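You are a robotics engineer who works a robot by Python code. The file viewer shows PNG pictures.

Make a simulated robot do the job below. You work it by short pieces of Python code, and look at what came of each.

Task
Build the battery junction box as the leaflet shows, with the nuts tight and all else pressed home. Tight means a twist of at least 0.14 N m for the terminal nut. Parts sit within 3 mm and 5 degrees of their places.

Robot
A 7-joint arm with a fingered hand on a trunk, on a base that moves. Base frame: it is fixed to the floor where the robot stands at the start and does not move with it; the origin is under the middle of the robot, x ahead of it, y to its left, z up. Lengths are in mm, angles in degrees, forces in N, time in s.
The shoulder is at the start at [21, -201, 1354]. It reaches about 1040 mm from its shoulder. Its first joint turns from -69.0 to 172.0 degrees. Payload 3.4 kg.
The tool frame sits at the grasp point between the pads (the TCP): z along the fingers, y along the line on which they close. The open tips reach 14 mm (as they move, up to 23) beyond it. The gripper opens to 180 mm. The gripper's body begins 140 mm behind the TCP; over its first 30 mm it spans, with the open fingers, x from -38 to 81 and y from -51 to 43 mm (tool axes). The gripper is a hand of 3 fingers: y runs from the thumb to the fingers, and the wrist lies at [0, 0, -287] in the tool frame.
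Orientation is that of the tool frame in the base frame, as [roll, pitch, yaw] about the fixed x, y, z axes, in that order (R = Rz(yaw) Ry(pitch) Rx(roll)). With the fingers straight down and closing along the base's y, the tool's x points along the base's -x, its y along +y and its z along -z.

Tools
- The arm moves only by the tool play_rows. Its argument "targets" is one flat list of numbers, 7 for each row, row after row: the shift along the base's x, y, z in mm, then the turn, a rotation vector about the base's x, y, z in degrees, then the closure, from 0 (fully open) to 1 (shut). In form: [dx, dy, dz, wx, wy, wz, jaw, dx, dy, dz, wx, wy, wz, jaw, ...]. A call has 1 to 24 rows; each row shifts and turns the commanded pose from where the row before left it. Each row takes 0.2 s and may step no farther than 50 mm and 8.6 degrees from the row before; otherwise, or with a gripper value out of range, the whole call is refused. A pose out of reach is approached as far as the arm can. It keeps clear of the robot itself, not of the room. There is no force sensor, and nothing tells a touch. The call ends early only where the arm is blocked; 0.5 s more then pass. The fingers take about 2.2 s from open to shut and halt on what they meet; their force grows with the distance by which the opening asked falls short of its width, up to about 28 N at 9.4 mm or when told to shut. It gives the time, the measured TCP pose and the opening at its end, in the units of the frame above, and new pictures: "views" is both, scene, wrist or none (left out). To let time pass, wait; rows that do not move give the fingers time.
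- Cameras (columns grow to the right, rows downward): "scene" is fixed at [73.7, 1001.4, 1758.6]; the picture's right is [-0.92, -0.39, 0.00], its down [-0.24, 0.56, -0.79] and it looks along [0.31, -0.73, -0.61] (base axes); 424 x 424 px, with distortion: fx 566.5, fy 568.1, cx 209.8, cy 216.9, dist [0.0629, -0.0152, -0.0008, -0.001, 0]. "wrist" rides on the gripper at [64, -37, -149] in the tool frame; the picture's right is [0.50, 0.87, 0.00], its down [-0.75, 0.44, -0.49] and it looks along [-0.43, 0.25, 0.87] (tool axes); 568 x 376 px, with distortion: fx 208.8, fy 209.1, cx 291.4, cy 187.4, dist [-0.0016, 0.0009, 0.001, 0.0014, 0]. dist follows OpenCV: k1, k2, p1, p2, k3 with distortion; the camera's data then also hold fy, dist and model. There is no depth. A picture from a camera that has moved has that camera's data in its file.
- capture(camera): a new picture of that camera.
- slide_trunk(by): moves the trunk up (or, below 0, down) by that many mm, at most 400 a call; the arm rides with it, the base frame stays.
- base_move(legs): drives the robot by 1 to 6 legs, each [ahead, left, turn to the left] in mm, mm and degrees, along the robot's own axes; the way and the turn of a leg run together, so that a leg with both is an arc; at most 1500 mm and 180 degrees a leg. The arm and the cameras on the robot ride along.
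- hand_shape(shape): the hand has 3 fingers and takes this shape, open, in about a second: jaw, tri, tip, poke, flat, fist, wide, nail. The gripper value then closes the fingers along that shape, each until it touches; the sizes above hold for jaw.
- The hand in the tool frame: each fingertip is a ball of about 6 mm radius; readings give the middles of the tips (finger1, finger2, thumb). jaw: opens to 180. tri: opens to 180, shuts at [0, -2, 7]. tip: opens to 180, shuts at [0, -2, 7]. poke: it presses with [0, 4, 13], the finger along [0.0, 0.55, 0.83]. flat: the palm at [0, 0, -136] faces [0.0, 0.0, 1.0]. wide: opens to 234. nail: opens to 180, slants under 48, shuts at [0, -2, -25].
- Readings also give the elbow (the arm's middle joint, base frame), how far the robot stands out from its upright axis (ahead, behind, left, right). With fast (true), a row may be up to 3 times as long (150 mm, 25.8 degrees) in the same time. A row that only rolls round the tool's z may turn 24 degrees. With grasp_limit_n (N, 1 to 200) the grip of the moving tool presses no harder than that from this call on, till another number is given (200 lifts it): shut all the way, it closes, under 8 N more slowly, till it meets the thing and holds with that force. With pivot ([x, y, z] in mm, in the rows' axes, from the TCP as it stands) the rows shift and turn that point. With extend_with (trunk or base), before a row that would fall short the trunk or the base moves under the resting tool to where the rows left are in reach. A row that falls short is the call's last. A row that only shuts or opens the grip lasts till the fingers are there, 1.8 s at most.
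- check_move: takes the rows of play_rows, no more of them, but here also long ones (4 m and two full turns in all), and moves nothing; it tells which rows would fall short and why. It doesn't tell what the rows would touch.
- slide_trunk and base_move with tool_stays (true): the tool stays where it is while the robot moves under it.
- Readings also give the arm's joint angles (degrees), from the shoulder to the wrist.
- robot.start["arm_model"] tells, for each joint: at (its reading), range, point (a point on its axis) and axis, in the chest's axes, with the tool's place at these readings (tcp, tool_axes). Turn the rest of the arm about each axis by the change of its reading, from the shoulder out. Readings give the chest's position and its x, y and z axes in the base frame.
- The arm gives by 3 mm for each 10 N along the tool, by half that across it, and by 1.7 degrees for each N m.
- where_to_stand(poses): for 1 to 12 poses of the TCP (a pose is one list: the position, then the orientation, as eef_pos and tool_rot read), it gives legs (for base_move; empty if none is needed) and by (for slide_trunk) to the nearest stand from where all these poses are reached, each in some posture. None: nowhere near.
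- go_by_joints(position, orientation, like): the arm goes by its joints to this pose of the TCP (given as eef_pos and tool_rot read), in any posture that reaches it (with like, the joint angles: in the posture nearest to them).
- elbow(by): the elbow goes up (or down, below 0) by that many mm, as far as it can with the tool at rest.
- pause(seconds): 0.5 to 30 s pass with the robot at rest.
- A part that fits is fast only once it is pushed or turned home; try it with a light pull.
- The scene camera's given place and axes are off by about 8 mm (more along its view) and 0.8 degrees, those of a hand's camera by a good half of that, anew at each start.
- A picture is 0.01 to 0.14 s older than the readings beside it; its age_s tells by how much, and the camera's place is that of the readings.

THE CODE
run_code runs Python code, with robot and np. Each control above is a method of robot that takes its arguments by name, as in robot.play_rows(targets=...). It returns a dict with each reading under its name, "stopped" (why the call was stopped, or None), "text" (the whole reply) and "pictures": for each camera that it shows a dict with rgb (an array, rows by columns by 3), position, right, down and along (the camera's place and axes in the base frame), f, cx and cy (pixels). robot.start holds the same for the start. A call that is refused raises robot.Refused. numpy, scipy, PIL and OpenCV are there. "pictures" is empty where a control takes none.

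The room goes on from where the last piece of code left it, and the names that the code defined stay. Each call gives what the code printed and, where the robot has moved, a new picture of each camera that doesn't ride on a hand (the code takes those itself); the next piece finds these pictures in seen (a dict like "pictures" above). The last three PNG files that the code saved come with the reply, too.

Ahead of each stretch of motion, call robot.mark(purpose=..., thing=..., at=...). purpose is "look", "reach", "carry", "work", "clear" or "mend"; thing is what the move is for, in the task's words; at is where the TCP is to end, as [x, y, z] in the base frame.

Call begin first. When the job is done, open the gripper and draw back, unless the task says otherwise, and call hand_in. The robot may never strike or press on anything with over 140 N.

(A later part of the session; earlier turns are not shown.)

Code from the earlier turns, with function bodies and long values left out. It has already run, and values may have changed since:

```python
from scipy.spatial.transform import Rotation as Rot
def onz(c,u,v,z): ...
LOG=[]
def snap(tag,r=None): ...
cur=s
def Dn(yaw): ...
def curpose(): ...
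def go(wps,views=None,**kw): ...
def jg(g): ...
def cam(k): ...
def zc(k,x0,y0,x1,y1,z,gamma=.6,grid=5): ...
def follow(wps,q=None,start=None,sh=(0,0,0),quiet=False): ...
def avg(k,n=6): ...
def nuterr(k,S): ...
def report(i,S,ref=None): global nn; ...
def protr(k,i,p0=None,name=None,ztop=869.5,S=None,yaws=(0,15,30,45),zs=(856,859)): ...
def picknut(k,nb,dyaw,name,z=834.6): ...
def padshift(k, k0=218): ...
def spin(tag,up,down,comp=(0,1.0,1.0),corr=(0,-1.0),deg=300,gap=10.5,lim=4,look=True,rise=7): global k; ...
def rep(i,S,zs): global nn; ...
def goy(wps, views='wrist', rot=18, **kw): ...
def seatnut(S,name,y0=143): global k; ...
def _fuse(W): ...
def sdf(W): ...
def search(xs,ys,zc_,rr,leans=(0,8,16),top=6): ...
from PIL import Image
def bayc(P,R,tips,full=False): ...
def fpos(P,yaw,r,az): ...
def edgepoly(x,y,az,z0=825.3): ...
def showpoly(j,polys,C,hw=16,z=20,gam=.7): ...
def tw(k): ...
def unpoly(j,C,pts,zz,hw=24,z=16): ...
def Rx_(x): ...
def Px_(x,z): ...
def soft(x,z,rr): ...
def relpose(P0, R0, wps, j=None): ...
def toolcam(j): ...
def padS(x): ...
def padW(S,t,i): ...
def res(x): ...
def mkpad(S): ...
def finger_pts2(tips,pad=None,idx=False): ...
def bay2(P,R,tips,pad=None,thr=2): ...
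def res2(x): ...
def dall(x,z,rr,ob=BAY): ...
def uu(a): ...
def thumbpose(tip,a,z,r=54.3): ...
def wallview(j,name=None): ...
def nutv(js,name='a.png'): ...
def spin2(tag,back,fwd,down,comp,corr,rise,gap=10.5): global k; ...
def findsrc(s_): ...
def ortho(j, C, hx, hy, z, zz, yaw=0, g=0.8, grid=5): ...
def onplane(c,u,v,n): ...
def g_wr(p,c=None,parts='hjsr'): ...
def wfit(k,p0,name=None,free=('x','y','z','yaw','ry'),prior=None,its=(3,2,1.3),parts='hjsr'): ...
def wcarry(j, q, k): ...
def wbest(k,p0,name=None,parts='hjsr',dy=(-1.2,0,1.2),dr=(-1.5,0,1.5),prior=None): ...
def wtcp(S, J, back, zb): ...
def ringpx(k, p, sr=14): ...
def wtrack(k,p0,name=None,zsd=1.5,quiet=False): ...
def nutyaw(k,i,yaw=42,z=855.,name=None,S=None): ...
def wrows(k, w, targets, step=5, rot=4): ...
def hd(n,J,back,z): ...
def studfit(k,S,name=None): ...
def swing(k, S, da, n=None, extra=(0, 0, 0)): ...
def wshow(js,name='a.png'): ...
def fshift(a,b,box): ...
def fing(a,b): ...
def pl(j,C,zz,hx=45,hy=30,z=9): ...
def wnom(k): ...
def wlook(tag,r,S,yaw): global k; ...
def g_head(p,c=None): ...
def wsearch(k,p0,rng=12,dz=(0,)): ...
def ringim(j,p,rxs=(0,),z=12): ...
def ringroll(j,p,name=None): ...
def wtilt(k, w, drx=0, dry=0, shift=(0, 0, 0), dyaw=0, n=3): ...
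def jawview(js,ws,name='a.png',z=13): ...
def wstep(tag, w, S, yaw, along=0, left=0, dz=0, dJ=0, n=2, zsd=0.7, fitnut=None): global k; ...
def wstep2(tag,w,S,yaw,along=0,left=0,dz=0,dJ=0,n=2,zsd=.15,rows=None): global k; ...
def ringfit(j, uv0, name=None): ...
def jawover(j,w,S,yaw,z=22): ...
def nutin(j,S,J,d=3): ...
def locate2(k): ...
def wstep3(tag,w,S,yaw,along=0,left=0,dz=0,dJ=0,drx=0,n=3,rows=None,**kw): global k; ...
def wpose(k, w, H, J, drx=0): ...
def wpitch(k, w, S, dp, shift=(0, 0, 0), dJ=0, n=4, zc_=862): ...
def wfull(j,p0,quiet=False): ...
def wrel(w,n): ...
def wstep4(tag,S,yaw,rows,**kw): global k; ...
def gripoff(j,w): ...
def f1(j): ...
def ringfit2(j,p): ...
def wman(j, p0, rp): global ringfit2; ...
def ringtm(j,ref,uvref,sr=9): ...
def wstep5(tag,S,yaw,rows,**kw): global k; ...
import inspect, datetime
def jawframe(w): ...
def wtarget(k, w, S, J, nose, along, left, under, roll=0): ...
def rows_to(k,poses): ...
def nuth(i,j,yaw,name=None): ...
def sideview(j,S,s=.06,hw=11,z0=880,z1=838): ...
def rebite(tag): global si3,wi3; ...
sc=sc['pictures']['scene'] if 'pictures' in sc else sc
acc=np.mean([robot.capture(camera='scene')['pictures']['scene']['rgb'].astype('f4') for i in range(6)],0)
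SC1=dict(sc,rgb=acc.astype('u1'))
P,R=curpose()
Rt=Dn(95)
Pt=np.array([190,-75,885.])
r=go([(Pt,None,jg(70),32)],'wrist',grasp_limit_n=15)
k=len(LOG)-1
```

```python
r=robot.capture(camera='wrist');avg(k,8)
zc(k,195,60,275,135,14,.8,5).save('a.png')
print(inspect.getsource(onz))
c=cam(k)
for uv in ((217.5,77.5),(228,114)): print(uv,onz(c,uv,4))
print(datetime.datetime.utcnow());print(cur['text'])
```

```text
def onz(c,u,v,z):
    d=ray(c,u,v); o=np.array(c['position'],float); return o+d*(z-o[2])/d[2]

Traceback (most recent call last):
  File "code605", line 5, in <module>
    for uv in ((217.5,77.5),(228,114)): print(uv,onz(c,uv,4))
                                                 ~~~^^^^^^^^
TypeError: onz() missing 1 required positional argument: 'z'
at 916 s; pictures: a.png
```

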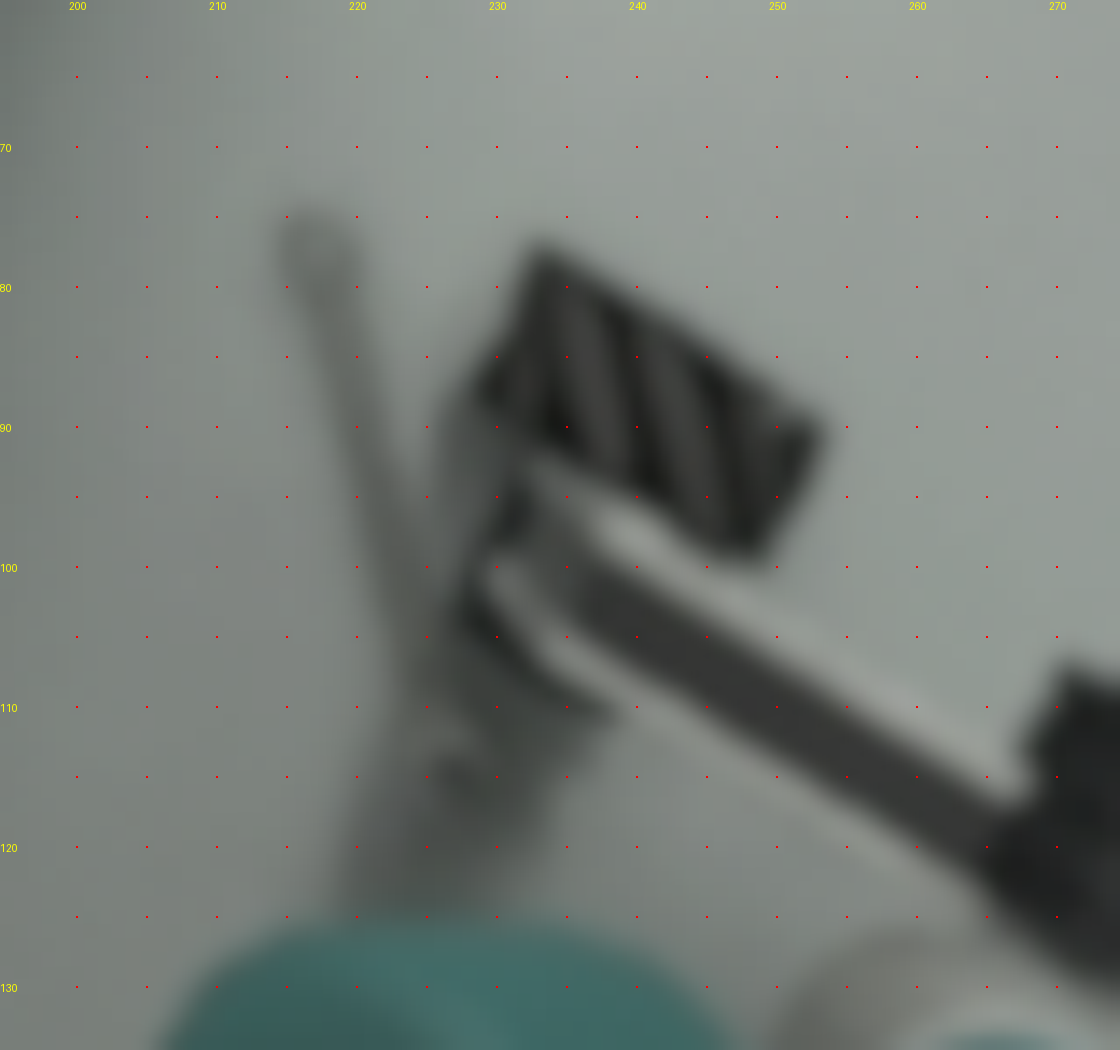

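```python
for uv in ((217.5,77.5),(227.5,114),(233,77),(253,90),(229,100)): print(uv,onz(c,*uv,4).round(),onz(c,*uv,60).round())
print(cur['text'])
print([(j,LOG[j]['tag']) for j in range(0,222)])
```

```text
(217.5, 77.5) [ 231. -104.    4.] [ 233. -104.   60.]
(227.5, 114) [135.   8.   4.] [142.   1.  60.]
(233, 77) [ 179. -139.    4.] [ 184. -137.   60.]
(253, 90) [  84. -140.    4.] [  93. -138.   60.]
(229, 100) [154. -49.   4.] [160. -52.  60.]
time: 915.7
eef_pos: [191.6, -75.9, 886.8]
tool_rot: [164.6, -9.7, -85.2]
finger_gap: 63.9
shape: nail
fingertips: [[33.8, 20.1, -2.5], [-33.8, 20.4, -3.1], [-0.2, -38.5, -4.1]]
joint angles: [65.4, 42.9, -107.8, 135.3, 68.2, -89.2, -85.9]
elbow: [226.4, -372.0, 1258.5]
joints allow a turn about the tool's z of: [270.0, -90.0]
trunk travel left (down, up): [-500.0, 42.0]
robot x, y, heading: [-69.4, 68.1, 0.4]
stands out: [380.0, 290.0, 267.0, 522.0]
chest position: [-64.0, 63.9, 1392.5]
chest axes: [[1.0, 0.0056, -0.0036], [-0.0056, 1.0, 0.0039], [0.0036, -0.0039, 1.0]]
[(0, 'start'), (1, 'base'), (2, 'trunk'), (3, 'over base R'), (4, 'over base L'), (5, 'leaf R'), (6, 'over contB'), (7, 'at contB'), (8, 'grip contB'), (9, 'contB over pocket'), (10, 'contB in'), (11, 'contB pressed'), (12, 'contB pull'), (13, 'at contA'), (14, 'grip contA'), (15, 'contA over pocket'), (16, 'contA in'), (17, 'contA pressed'), (18, 'contA pull'), (19, 'over yel'), (20, 'grip yel'), (21, 'yel over pocket'), (22, 'yel at rim'), (23, 'yel in'), (24, 'yel in2'), (25, 'yel level'), (26, 'yel in3'), (27, 'yel press'), (28, 'yel press2'), (29, 'yel pull'), (30, 'over blue'), (31, 'grip blue'), (32, 'lost'), (33, 'lost2'), (34, 'search1'), (35, 'search2'), (36, 'pass plate'), (37, 'right side'), (38, 'low1'), (39, 'low2'), (40, 'pass cube'), (41, 'over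 pur'), (42, 'grip pur'), (43, 'pur over pocket'), (44, 'pur in'), (45, 'purple part pressed'), (46, 'purple part pull'), (47, 'over cube'), (48, 'at cube'), (49, 'grip cube'), (50, 'cube lifted'), (51, 'cube over pocket'), (52, 'cube at rim'), (53, 'cube leaned'), (54, 'cube foot in'), (55, 'cube deeper'), (56, 'cube unloaded'), (57, 'cube leaned more'), (58, 'cube sunk'), (59, 'cube sunk 2'), (60, 'cube sunk 3'), (61, 'cube released'), (62, 'cube regripped'), (63, 'cube over pocket 2'), (64, 'cube foot in 2'), (65, 'cube foot in 3'), (66, 'cube foot in 4'), (67, 'cube to wall'), (68, 'cube righted'), (69, 'cube above rim'), (70, 'cube on rim'), (71, 'cube on rim 2'), (72, 'cube over pocket 3'), (73, 'cube foot in 5'), (74, 'cube foot in 6'), (75, 'cube foot in 7'), (76, 'cube ready'), (77, 'cube ready 2'), (78, 'cube released 2'), (79, 'cube regripped 2'), (80, 'over the fallen cube'), (81, 'before cube pick'), (82, 'at leaning cube'), (83, 'leaning cube gripped'), (84, 'leaning cube lifted'), (85, 'cube on table'), (86, 'over lying cube'), (87, 'tips on cube'), (88, 'cube slid 1'), (89, 'cube slid 2'), (90, 'poke shape'), (91, 'poke above cube'), (92, 'poke on cube'), (93, 'poke drag 1'), (94, 'poke at corner'), (95, 'poke drag 2'), (96, 'poke push 1'), (97, 'finger over foot'), (98, 'finger near foot'), (99, 'foot pressed 1'), (100, 'foot pressed 2'), (101, 'foot pressed 3'), (102, 'foot pressed 4'), (103, 'cube upright?'), (104, 'cube rocked'), (105, 'cube rocked 2'), (106, 'cube pressed'), (107, 'cube tug'), (108, 'cube pressed 2'), (109, 'over green fuse'), (110, 'above green'), (111, 'green gripped'), (112, 'green over slot'), (113, 'green in'), (114, 'green pressed'), (115, 'green pressed 2'), (116, 'green pull'), (117, 'above yellow'), (118, 'yellow gripped'),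 (119, 'yellow over slot'), (120, 'yellow in'), (121, 'yellow pressed'), (122, 'yellow pressed 2'), (123, 'yellow pull'), (124, 'left yellow'), (125, 'above blue'), (126, 'blue gripped'), (127, 'blue over slot'), (128, 'blue in'), (129, 'blue in 2'), (130, 'blue unloaded'), (131, 'blue shifted'), (132, 'blue in 3'), (133, 'blue in 4'), (134, 'blue drawn'), (135, 'blue leaned'), (136, 'blue swung'), (137, 'blue pressed'), (138, 'blue pressed 2'), (139, 'blue pull'), (140, 'left blue'), (141, 'above red'), (142, 'red gripped'), (143, 'red over slot'), (144, 'red in'), (145, 'red in 2'), (146, 'red press 0'), (147, 'red press 1'), (148, 'red press 2'), (149, 'red press 3'), (150, 'red unloaded'), (151, 'red pull'), (152, 'red pull 2'), (153, 'left red'), (154, 'on blue'), (155, 'blue righted'), (156, 'on blue 2'), (157, 'blue righted 2'), (158, 'blue top press'), (159, 'blue top press 2'), (160, 'on yellow'), (161, 'yellow righted'), (162, 'yellow top press'), (163, 'on green'), (164, 'green righted'), (165, 'green top press'), (166, 'over red'), (167, 'red top press'), (168, 'beside red'), (169, 'red nudge'), (170, 'red nudge 2'), (171, 'red nudge 3'), (172, 'red after nudge'), (173, 'on red'), (174, 'red righted'), (175, 'red top press 2'), (176, 'fuses done'), (177, 'over inner nut'), (178, 'near inner nut'), (179, 'inner nut gripped'), (180, 'above inner nut'), (181, 'nut over table'), (182, 'nut on table'), (183, 'nut set down'), (184, 'main hover'), (185, 'main down'), (186, 'main grip'), (187, 'main lift'), (188, 'main high'), (189, 'main over studs'), (190, 'main low'), (191, 'main enter'), (192, 'main seated'), (193, 'main released'), (194, 'bus hover'), (195, 'bus down'), (196, 'bus grip'), (197, 'bus lift'), (198, 'bus over'), (199, 'bus low'), (200, 'bus enter'),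 (201, 'bus seated'), (202, 'bus released'), (203, 'shunt hover'), (204, 'shunt down'), (205, 'shunt grip'), (206, 'shunt lift'), (207, 'shunt over'), (208, 'shunt low'), (209, 'shunt low2'), (210, 'shunt enter'), (211, 'shunt seated'), (212, 'shunt released'), (213, 'after base'), (214, 'near nut B'), (215, 'at nut B'), (216, 'nut B touch'), (217, 'nut B lifted'), (218, 'over stud4'), (219, 'nut B low'), (220, 'nut B on stud'), (221, 'nut B deeper')]
at 916 s; pictures: none, as the robot has not moved
```

```python
for j in range(32,41):
    c=cam(j);print(j,LOG[j]['tag'],np.round(c['position']),np.round(c['along'],2),c['rgb'].shape)
zc(38,0,0,568,376,3,.6,0).save('a.png');zc(39,0,0,568,376,3,.6,0).save('b.png');zc(35,0,0,568,376,3,.6,0).save('c.png')
```

```text
32 lost [394. 348. 995.] [ 0.3  0.4 -0.9] (376, 568, 3)
33 lost2 [394. 348. 995.] [ 0.3  0.4 -0.9] (376, 568, 3)
34 search1 [ 421.  407. 1083.] [ 0.4  0.6 -0.7] (376, 568, 3)
35 search2 [ 474.  584. 1058.] [ 0.2 -0.4 -0.9] (376, 568, 3)
36 pass plate [ 379.  -95. 1109.] [ 0.4  0.3 -0.9] (376, 568, 3)
37 right side [  77. -474. 1099.] [ 0.4  0.3 -0.9] (376, 568, 3)
38 low1 [  80. -473.  712.] [ 0.4  0.3 -0.9] (376, 568, 3)
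39 low2 [ 143. -405.  344.] [ 0.7  0.6 -0.3] (376, 568, 3)
40 pass cube [ 322. -521. 1072.] [ 0.5  0.1 -0.9] (376, 568, 3)
at 916 s; pictures: a.png, b.png, c.png
```

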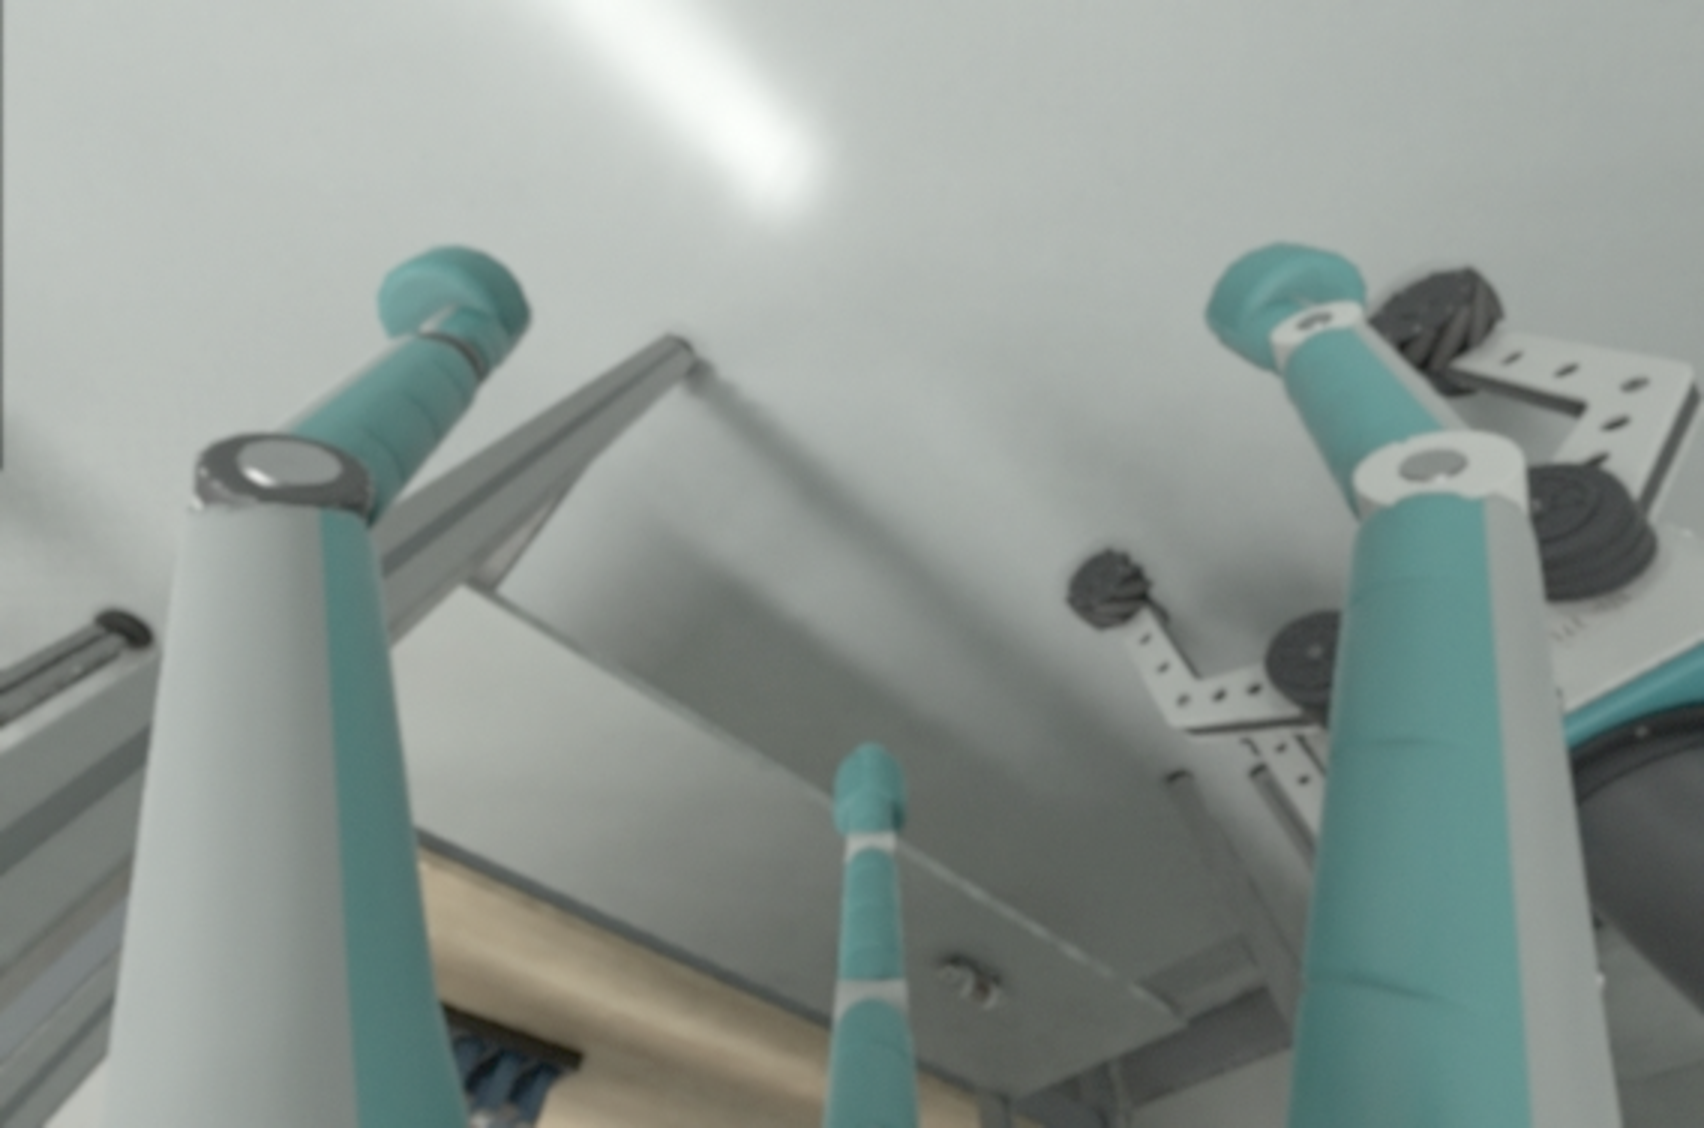

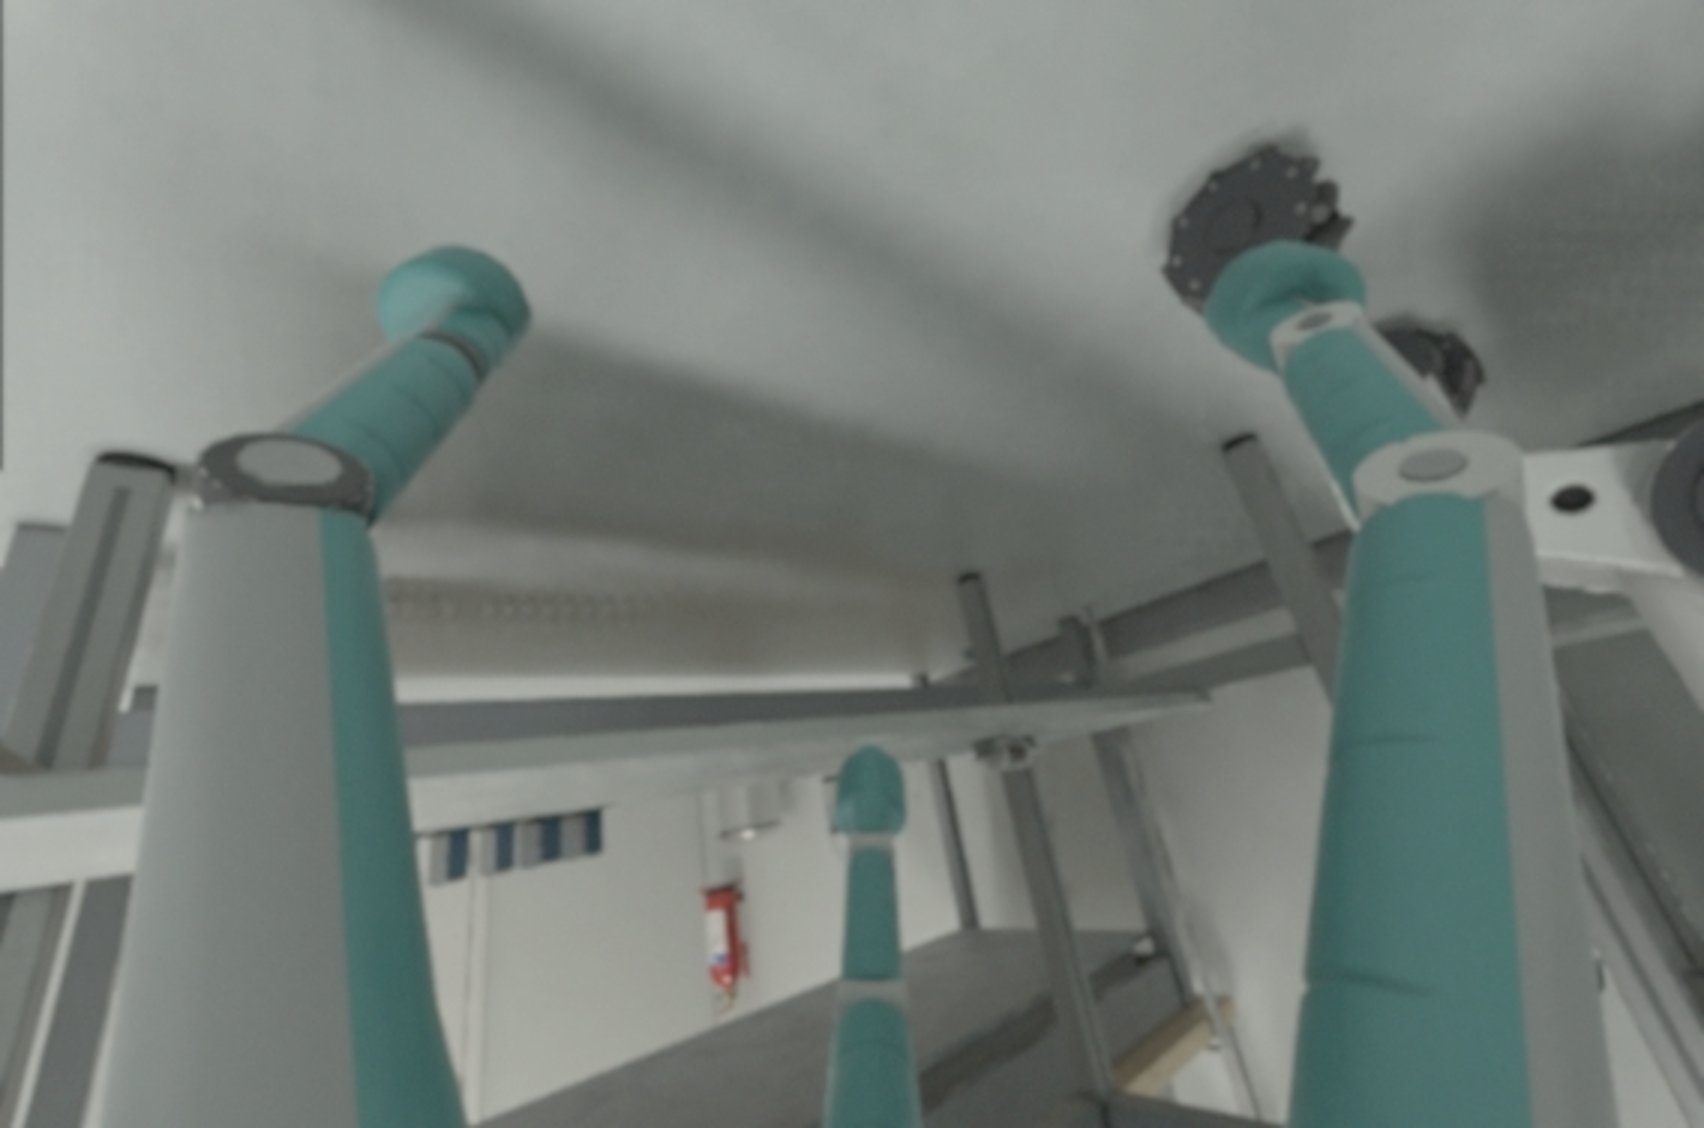

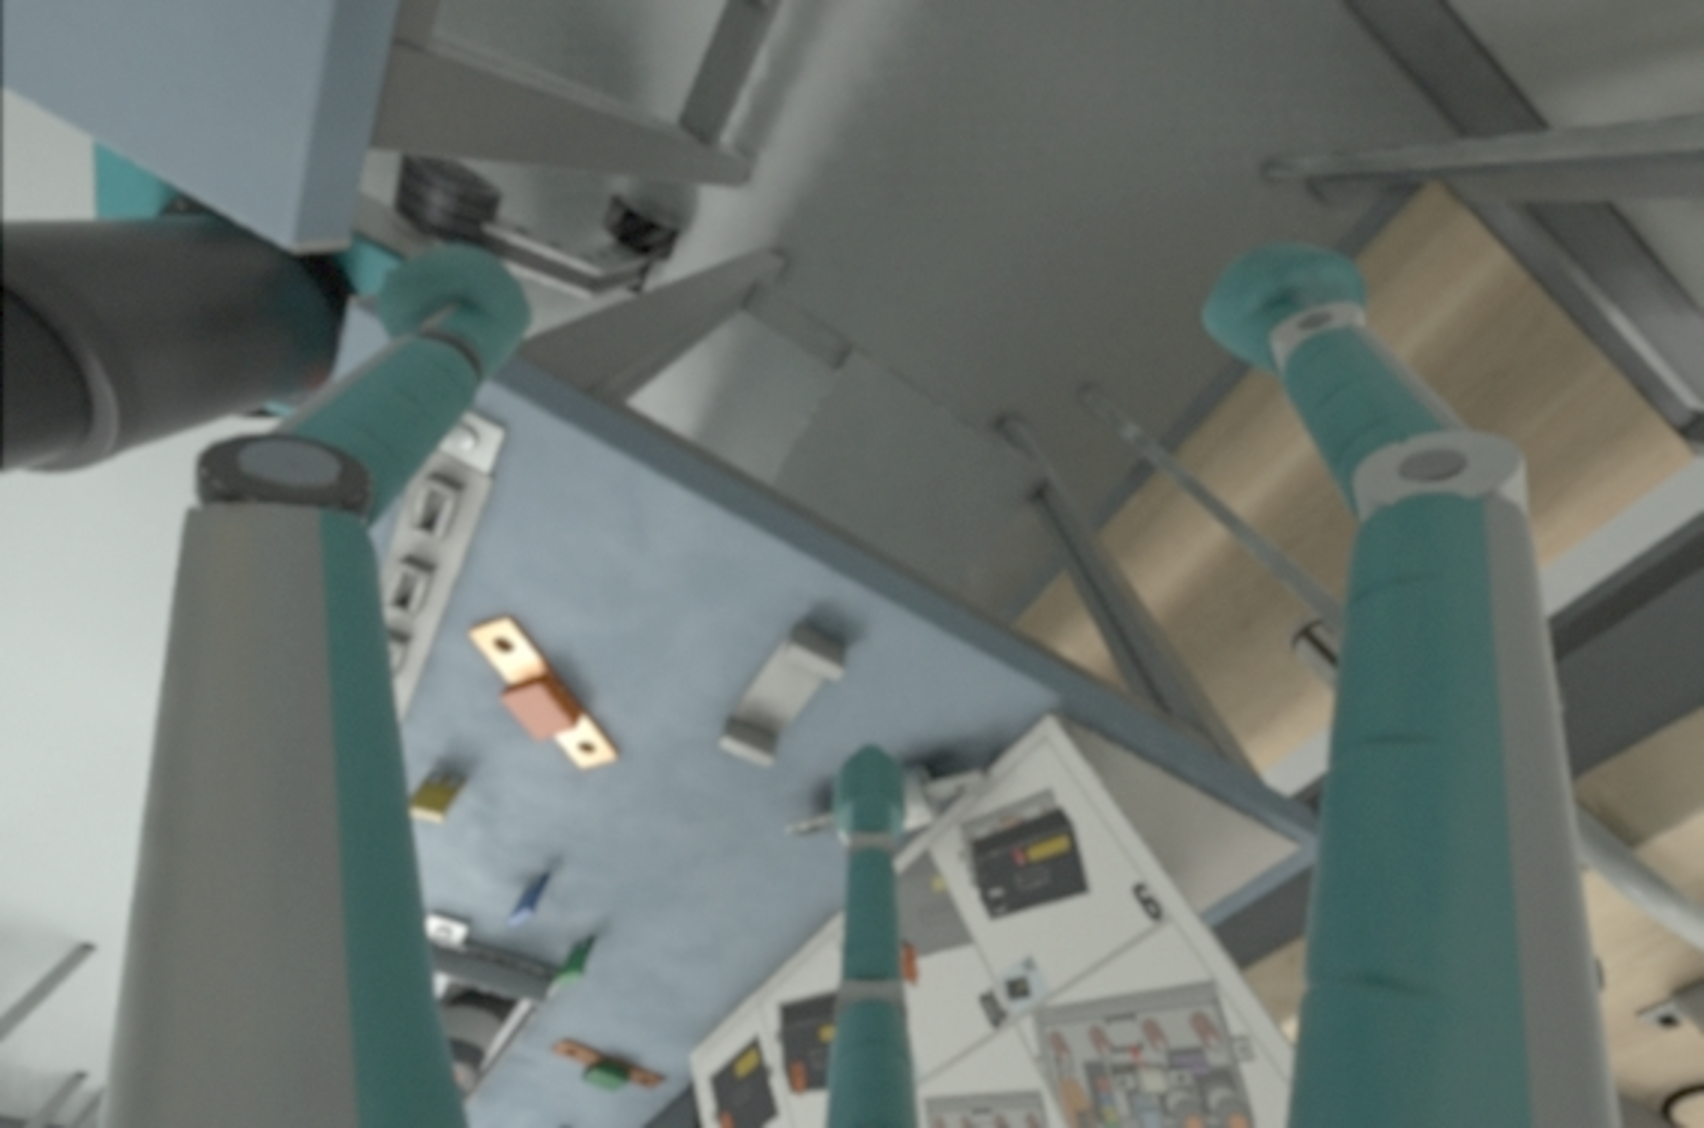

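```python
def enh(j,x0,y0,x1,y1,z,lo=1,hi=99,sat=1.):
    c=cam(j) if isinstance(j,int) else j;a=c['rgb'][y0:y1,x0:x1].astype('f4');m=a.mean(2,keepdims=True);a=m+(a-m)*sat;l,h=np.percentile(a,lo),np.percentile(a,hi)
    return Image.fromarray(np.clip((a-l)/(h-l)*255,0,255).astype('u1')).resize(((x1-x0)*z,(y1-y0)*z),Image.BICUBIC)
enh(39,270,175,420,275,11,sat=2).save('a.png')
zc(34,0,0,568,376,3,.6,0).save('b.png')
zc(SC1,0,0,424,424,4,.7,0).save('c.png')
```

```text
at 916 s; pictures: a.png, b.png, c.png
```

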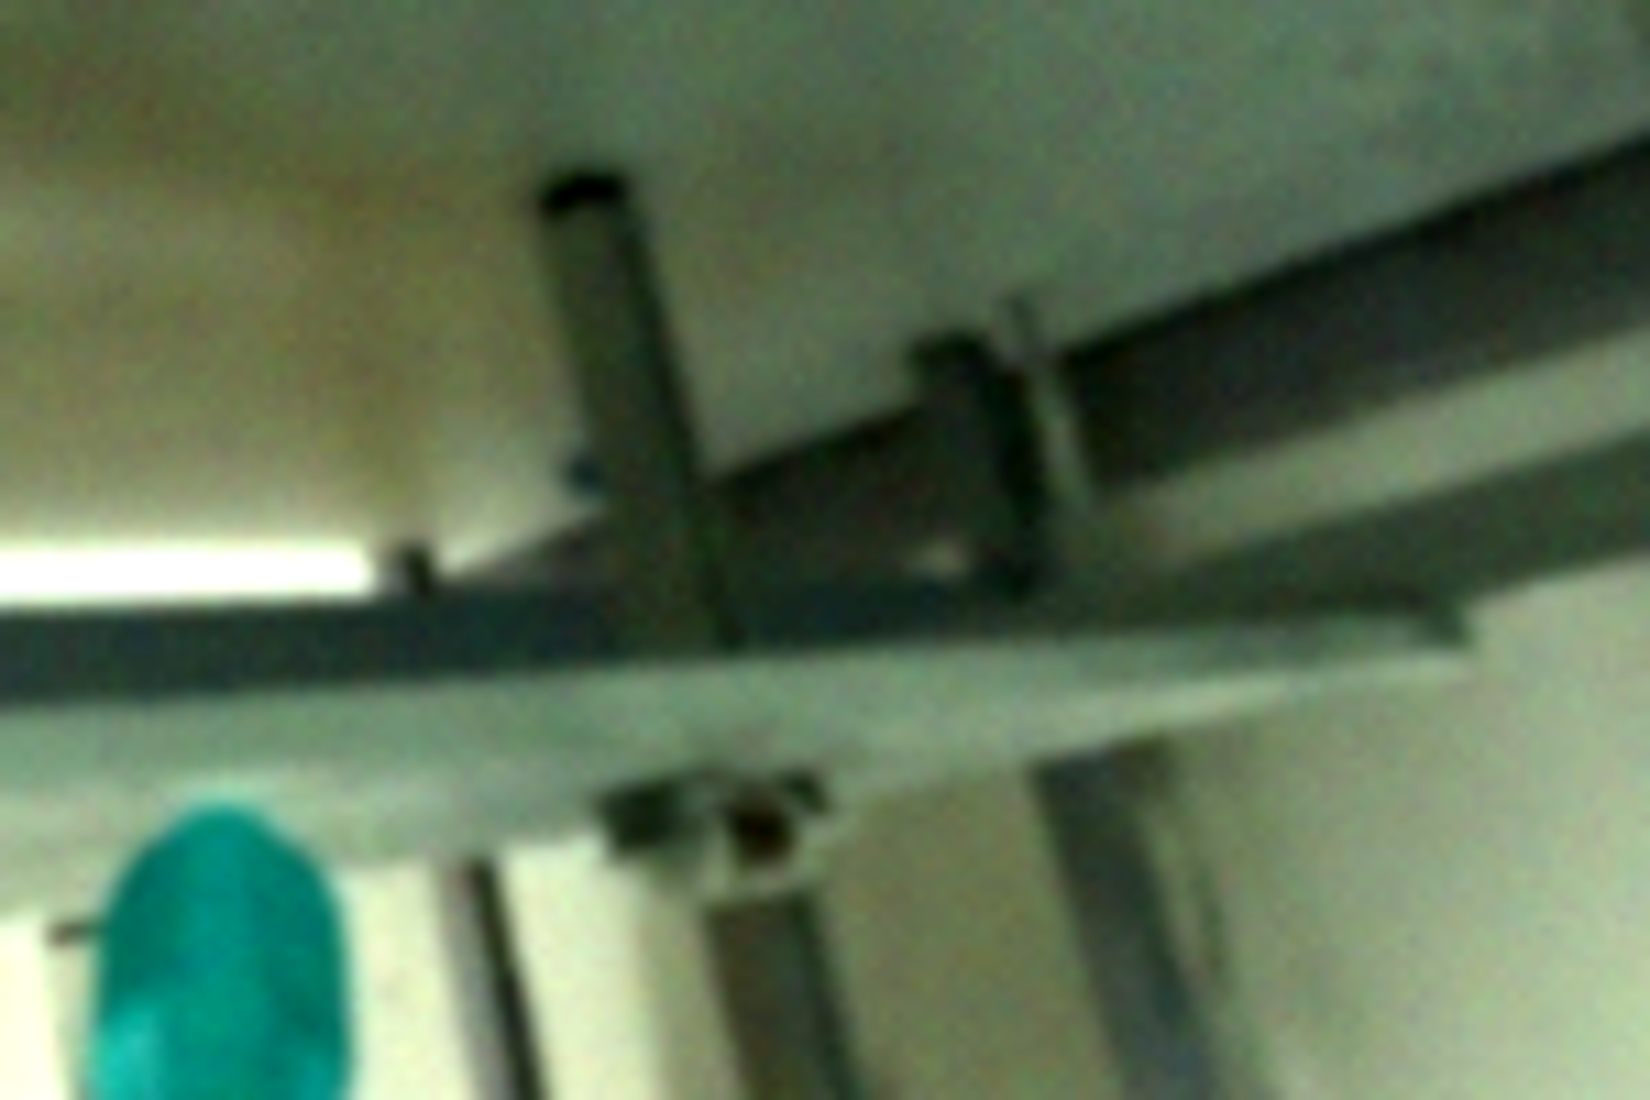

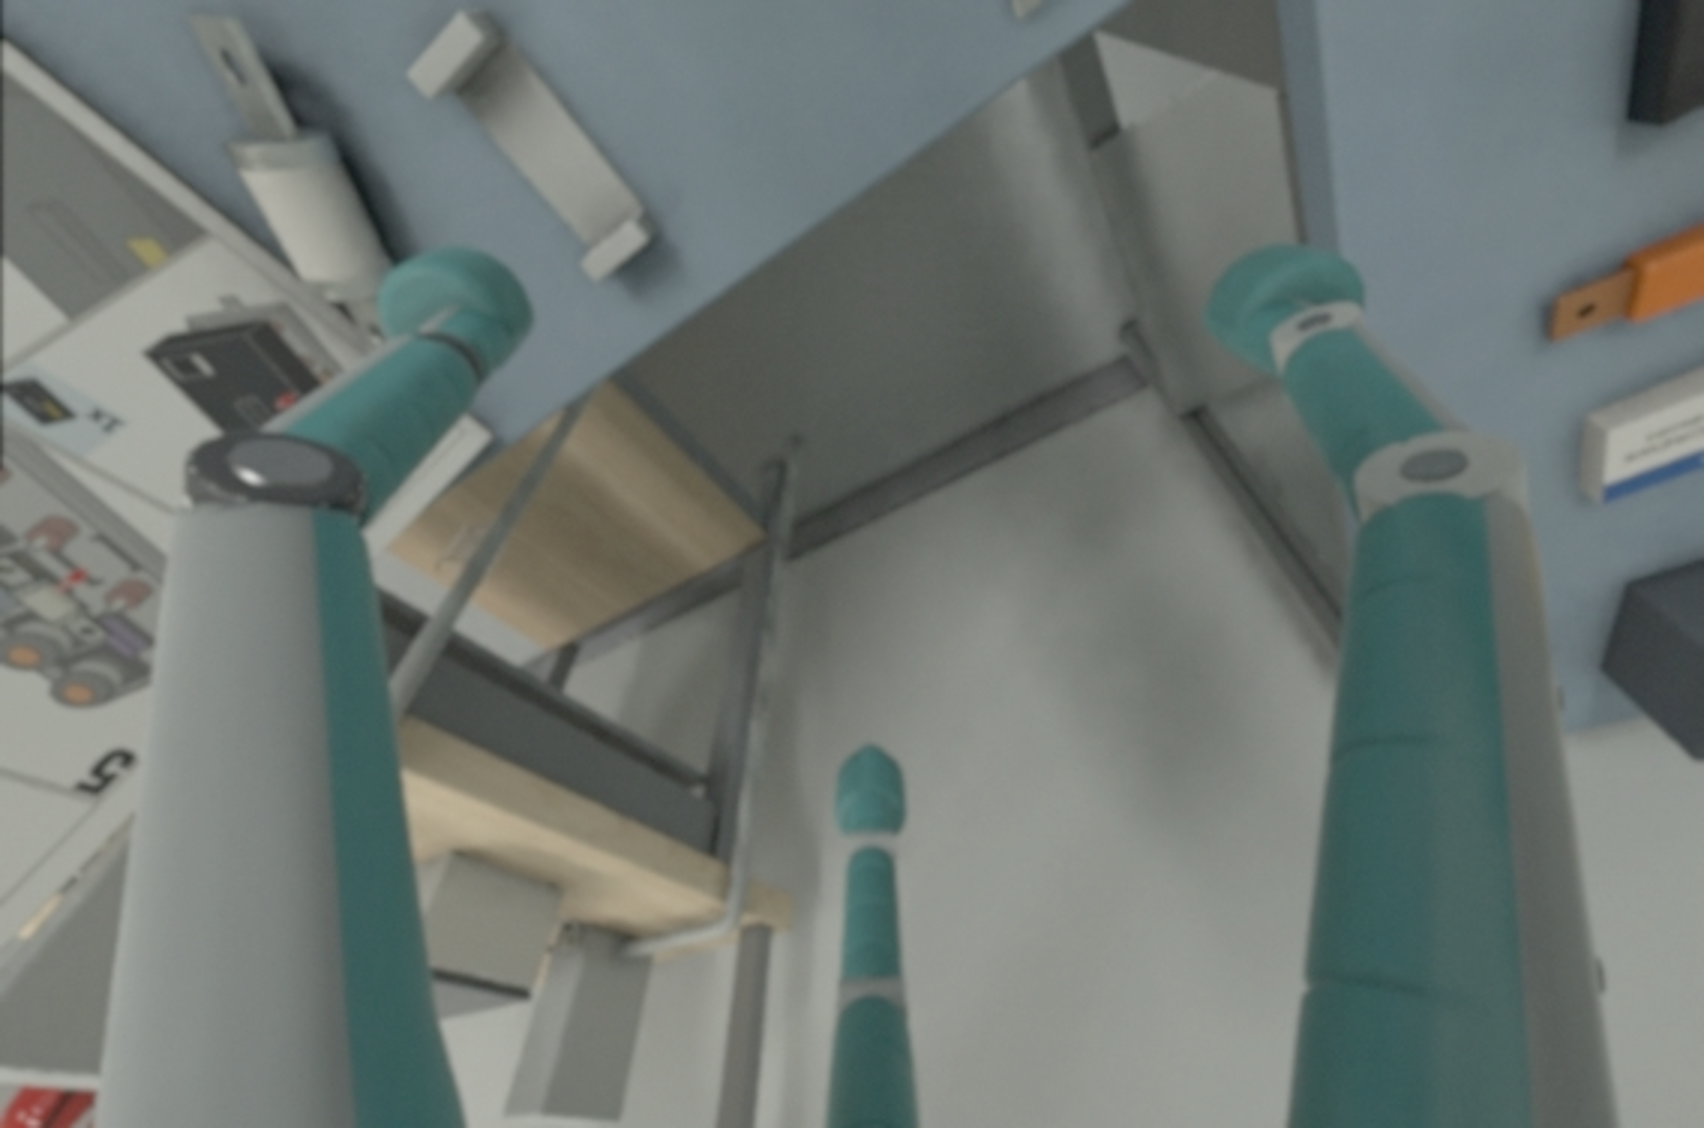

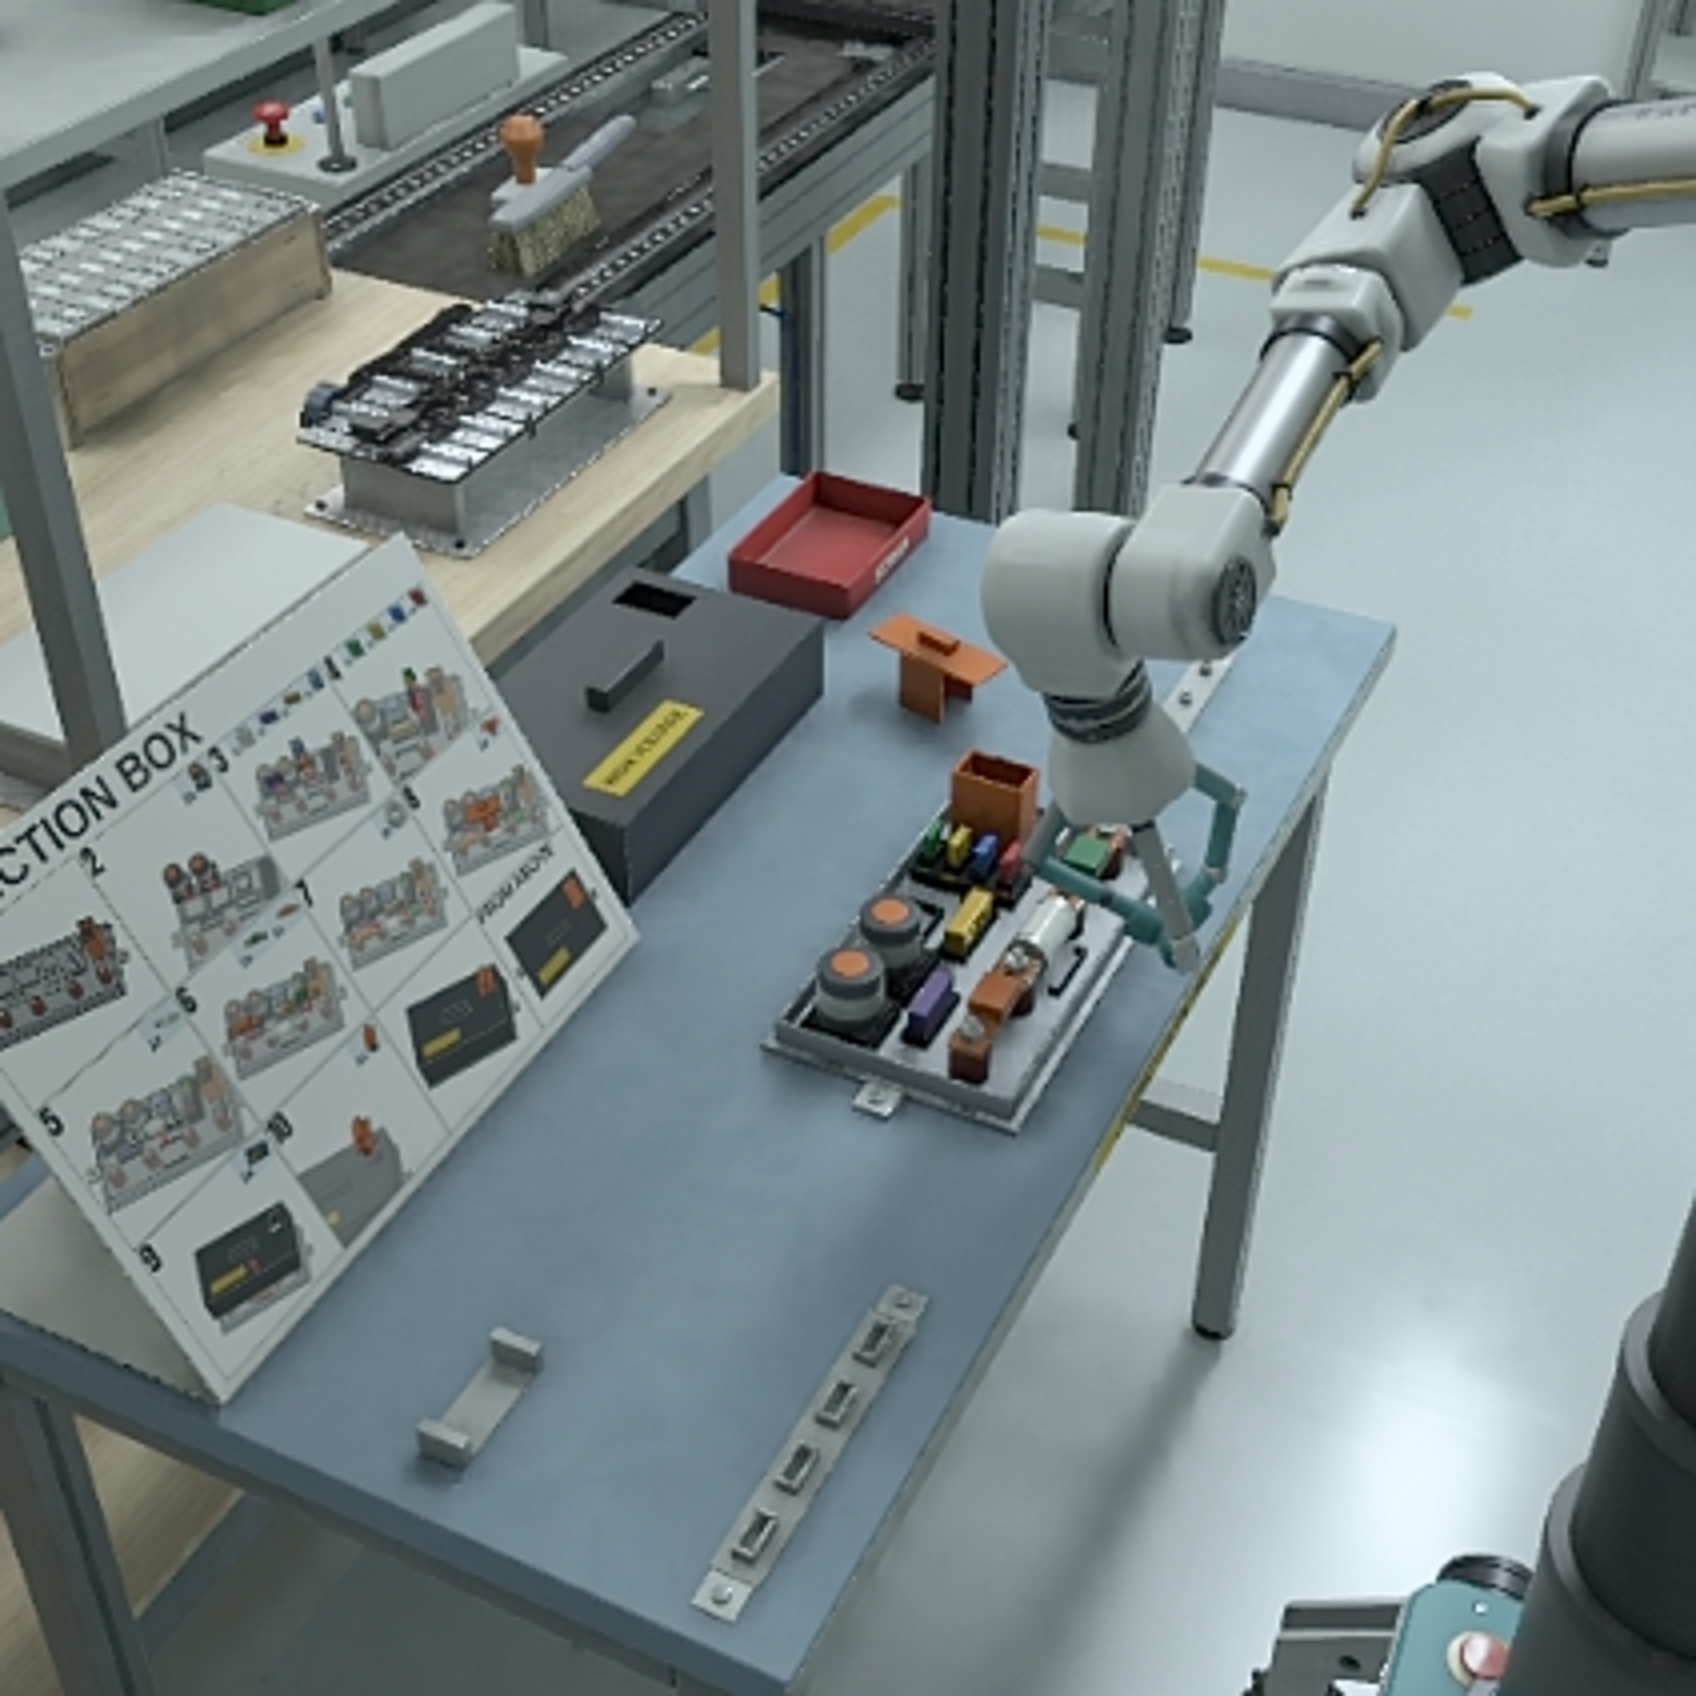

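```python
zc(32,0,0,568,376,3,.6,0).save('a.png');zc(0,0,0,568,376,3,.6,0).save('b.png');zc(2,0,0,568,376,3,.6,0).save('c.png')
for j in (0,1,2,3,4,5): c=cam(j);print(j,np.round(c['position']),np.round(c['along'],2))
```

```text
0 [ 275. -589. 1281.] [ 0.4  0.3 -0.9]
1 [ 276. -391. 1278.] [ 0.4  0.3 -0.9]
2 [ 276. -384. 1212.] [ 0.4  0.3 -0.9]
3 [ 385. -167. 1114.] [ 0.5  0.1 -0.9]
4 [ 427.   13. 1114.] [ 0.5  0.  -0.9]
5 [ 541.  127. 1051.] [ 1.  -0.1 -0. ]
at 916 s; pictures: a.png, b.png, c.png
```

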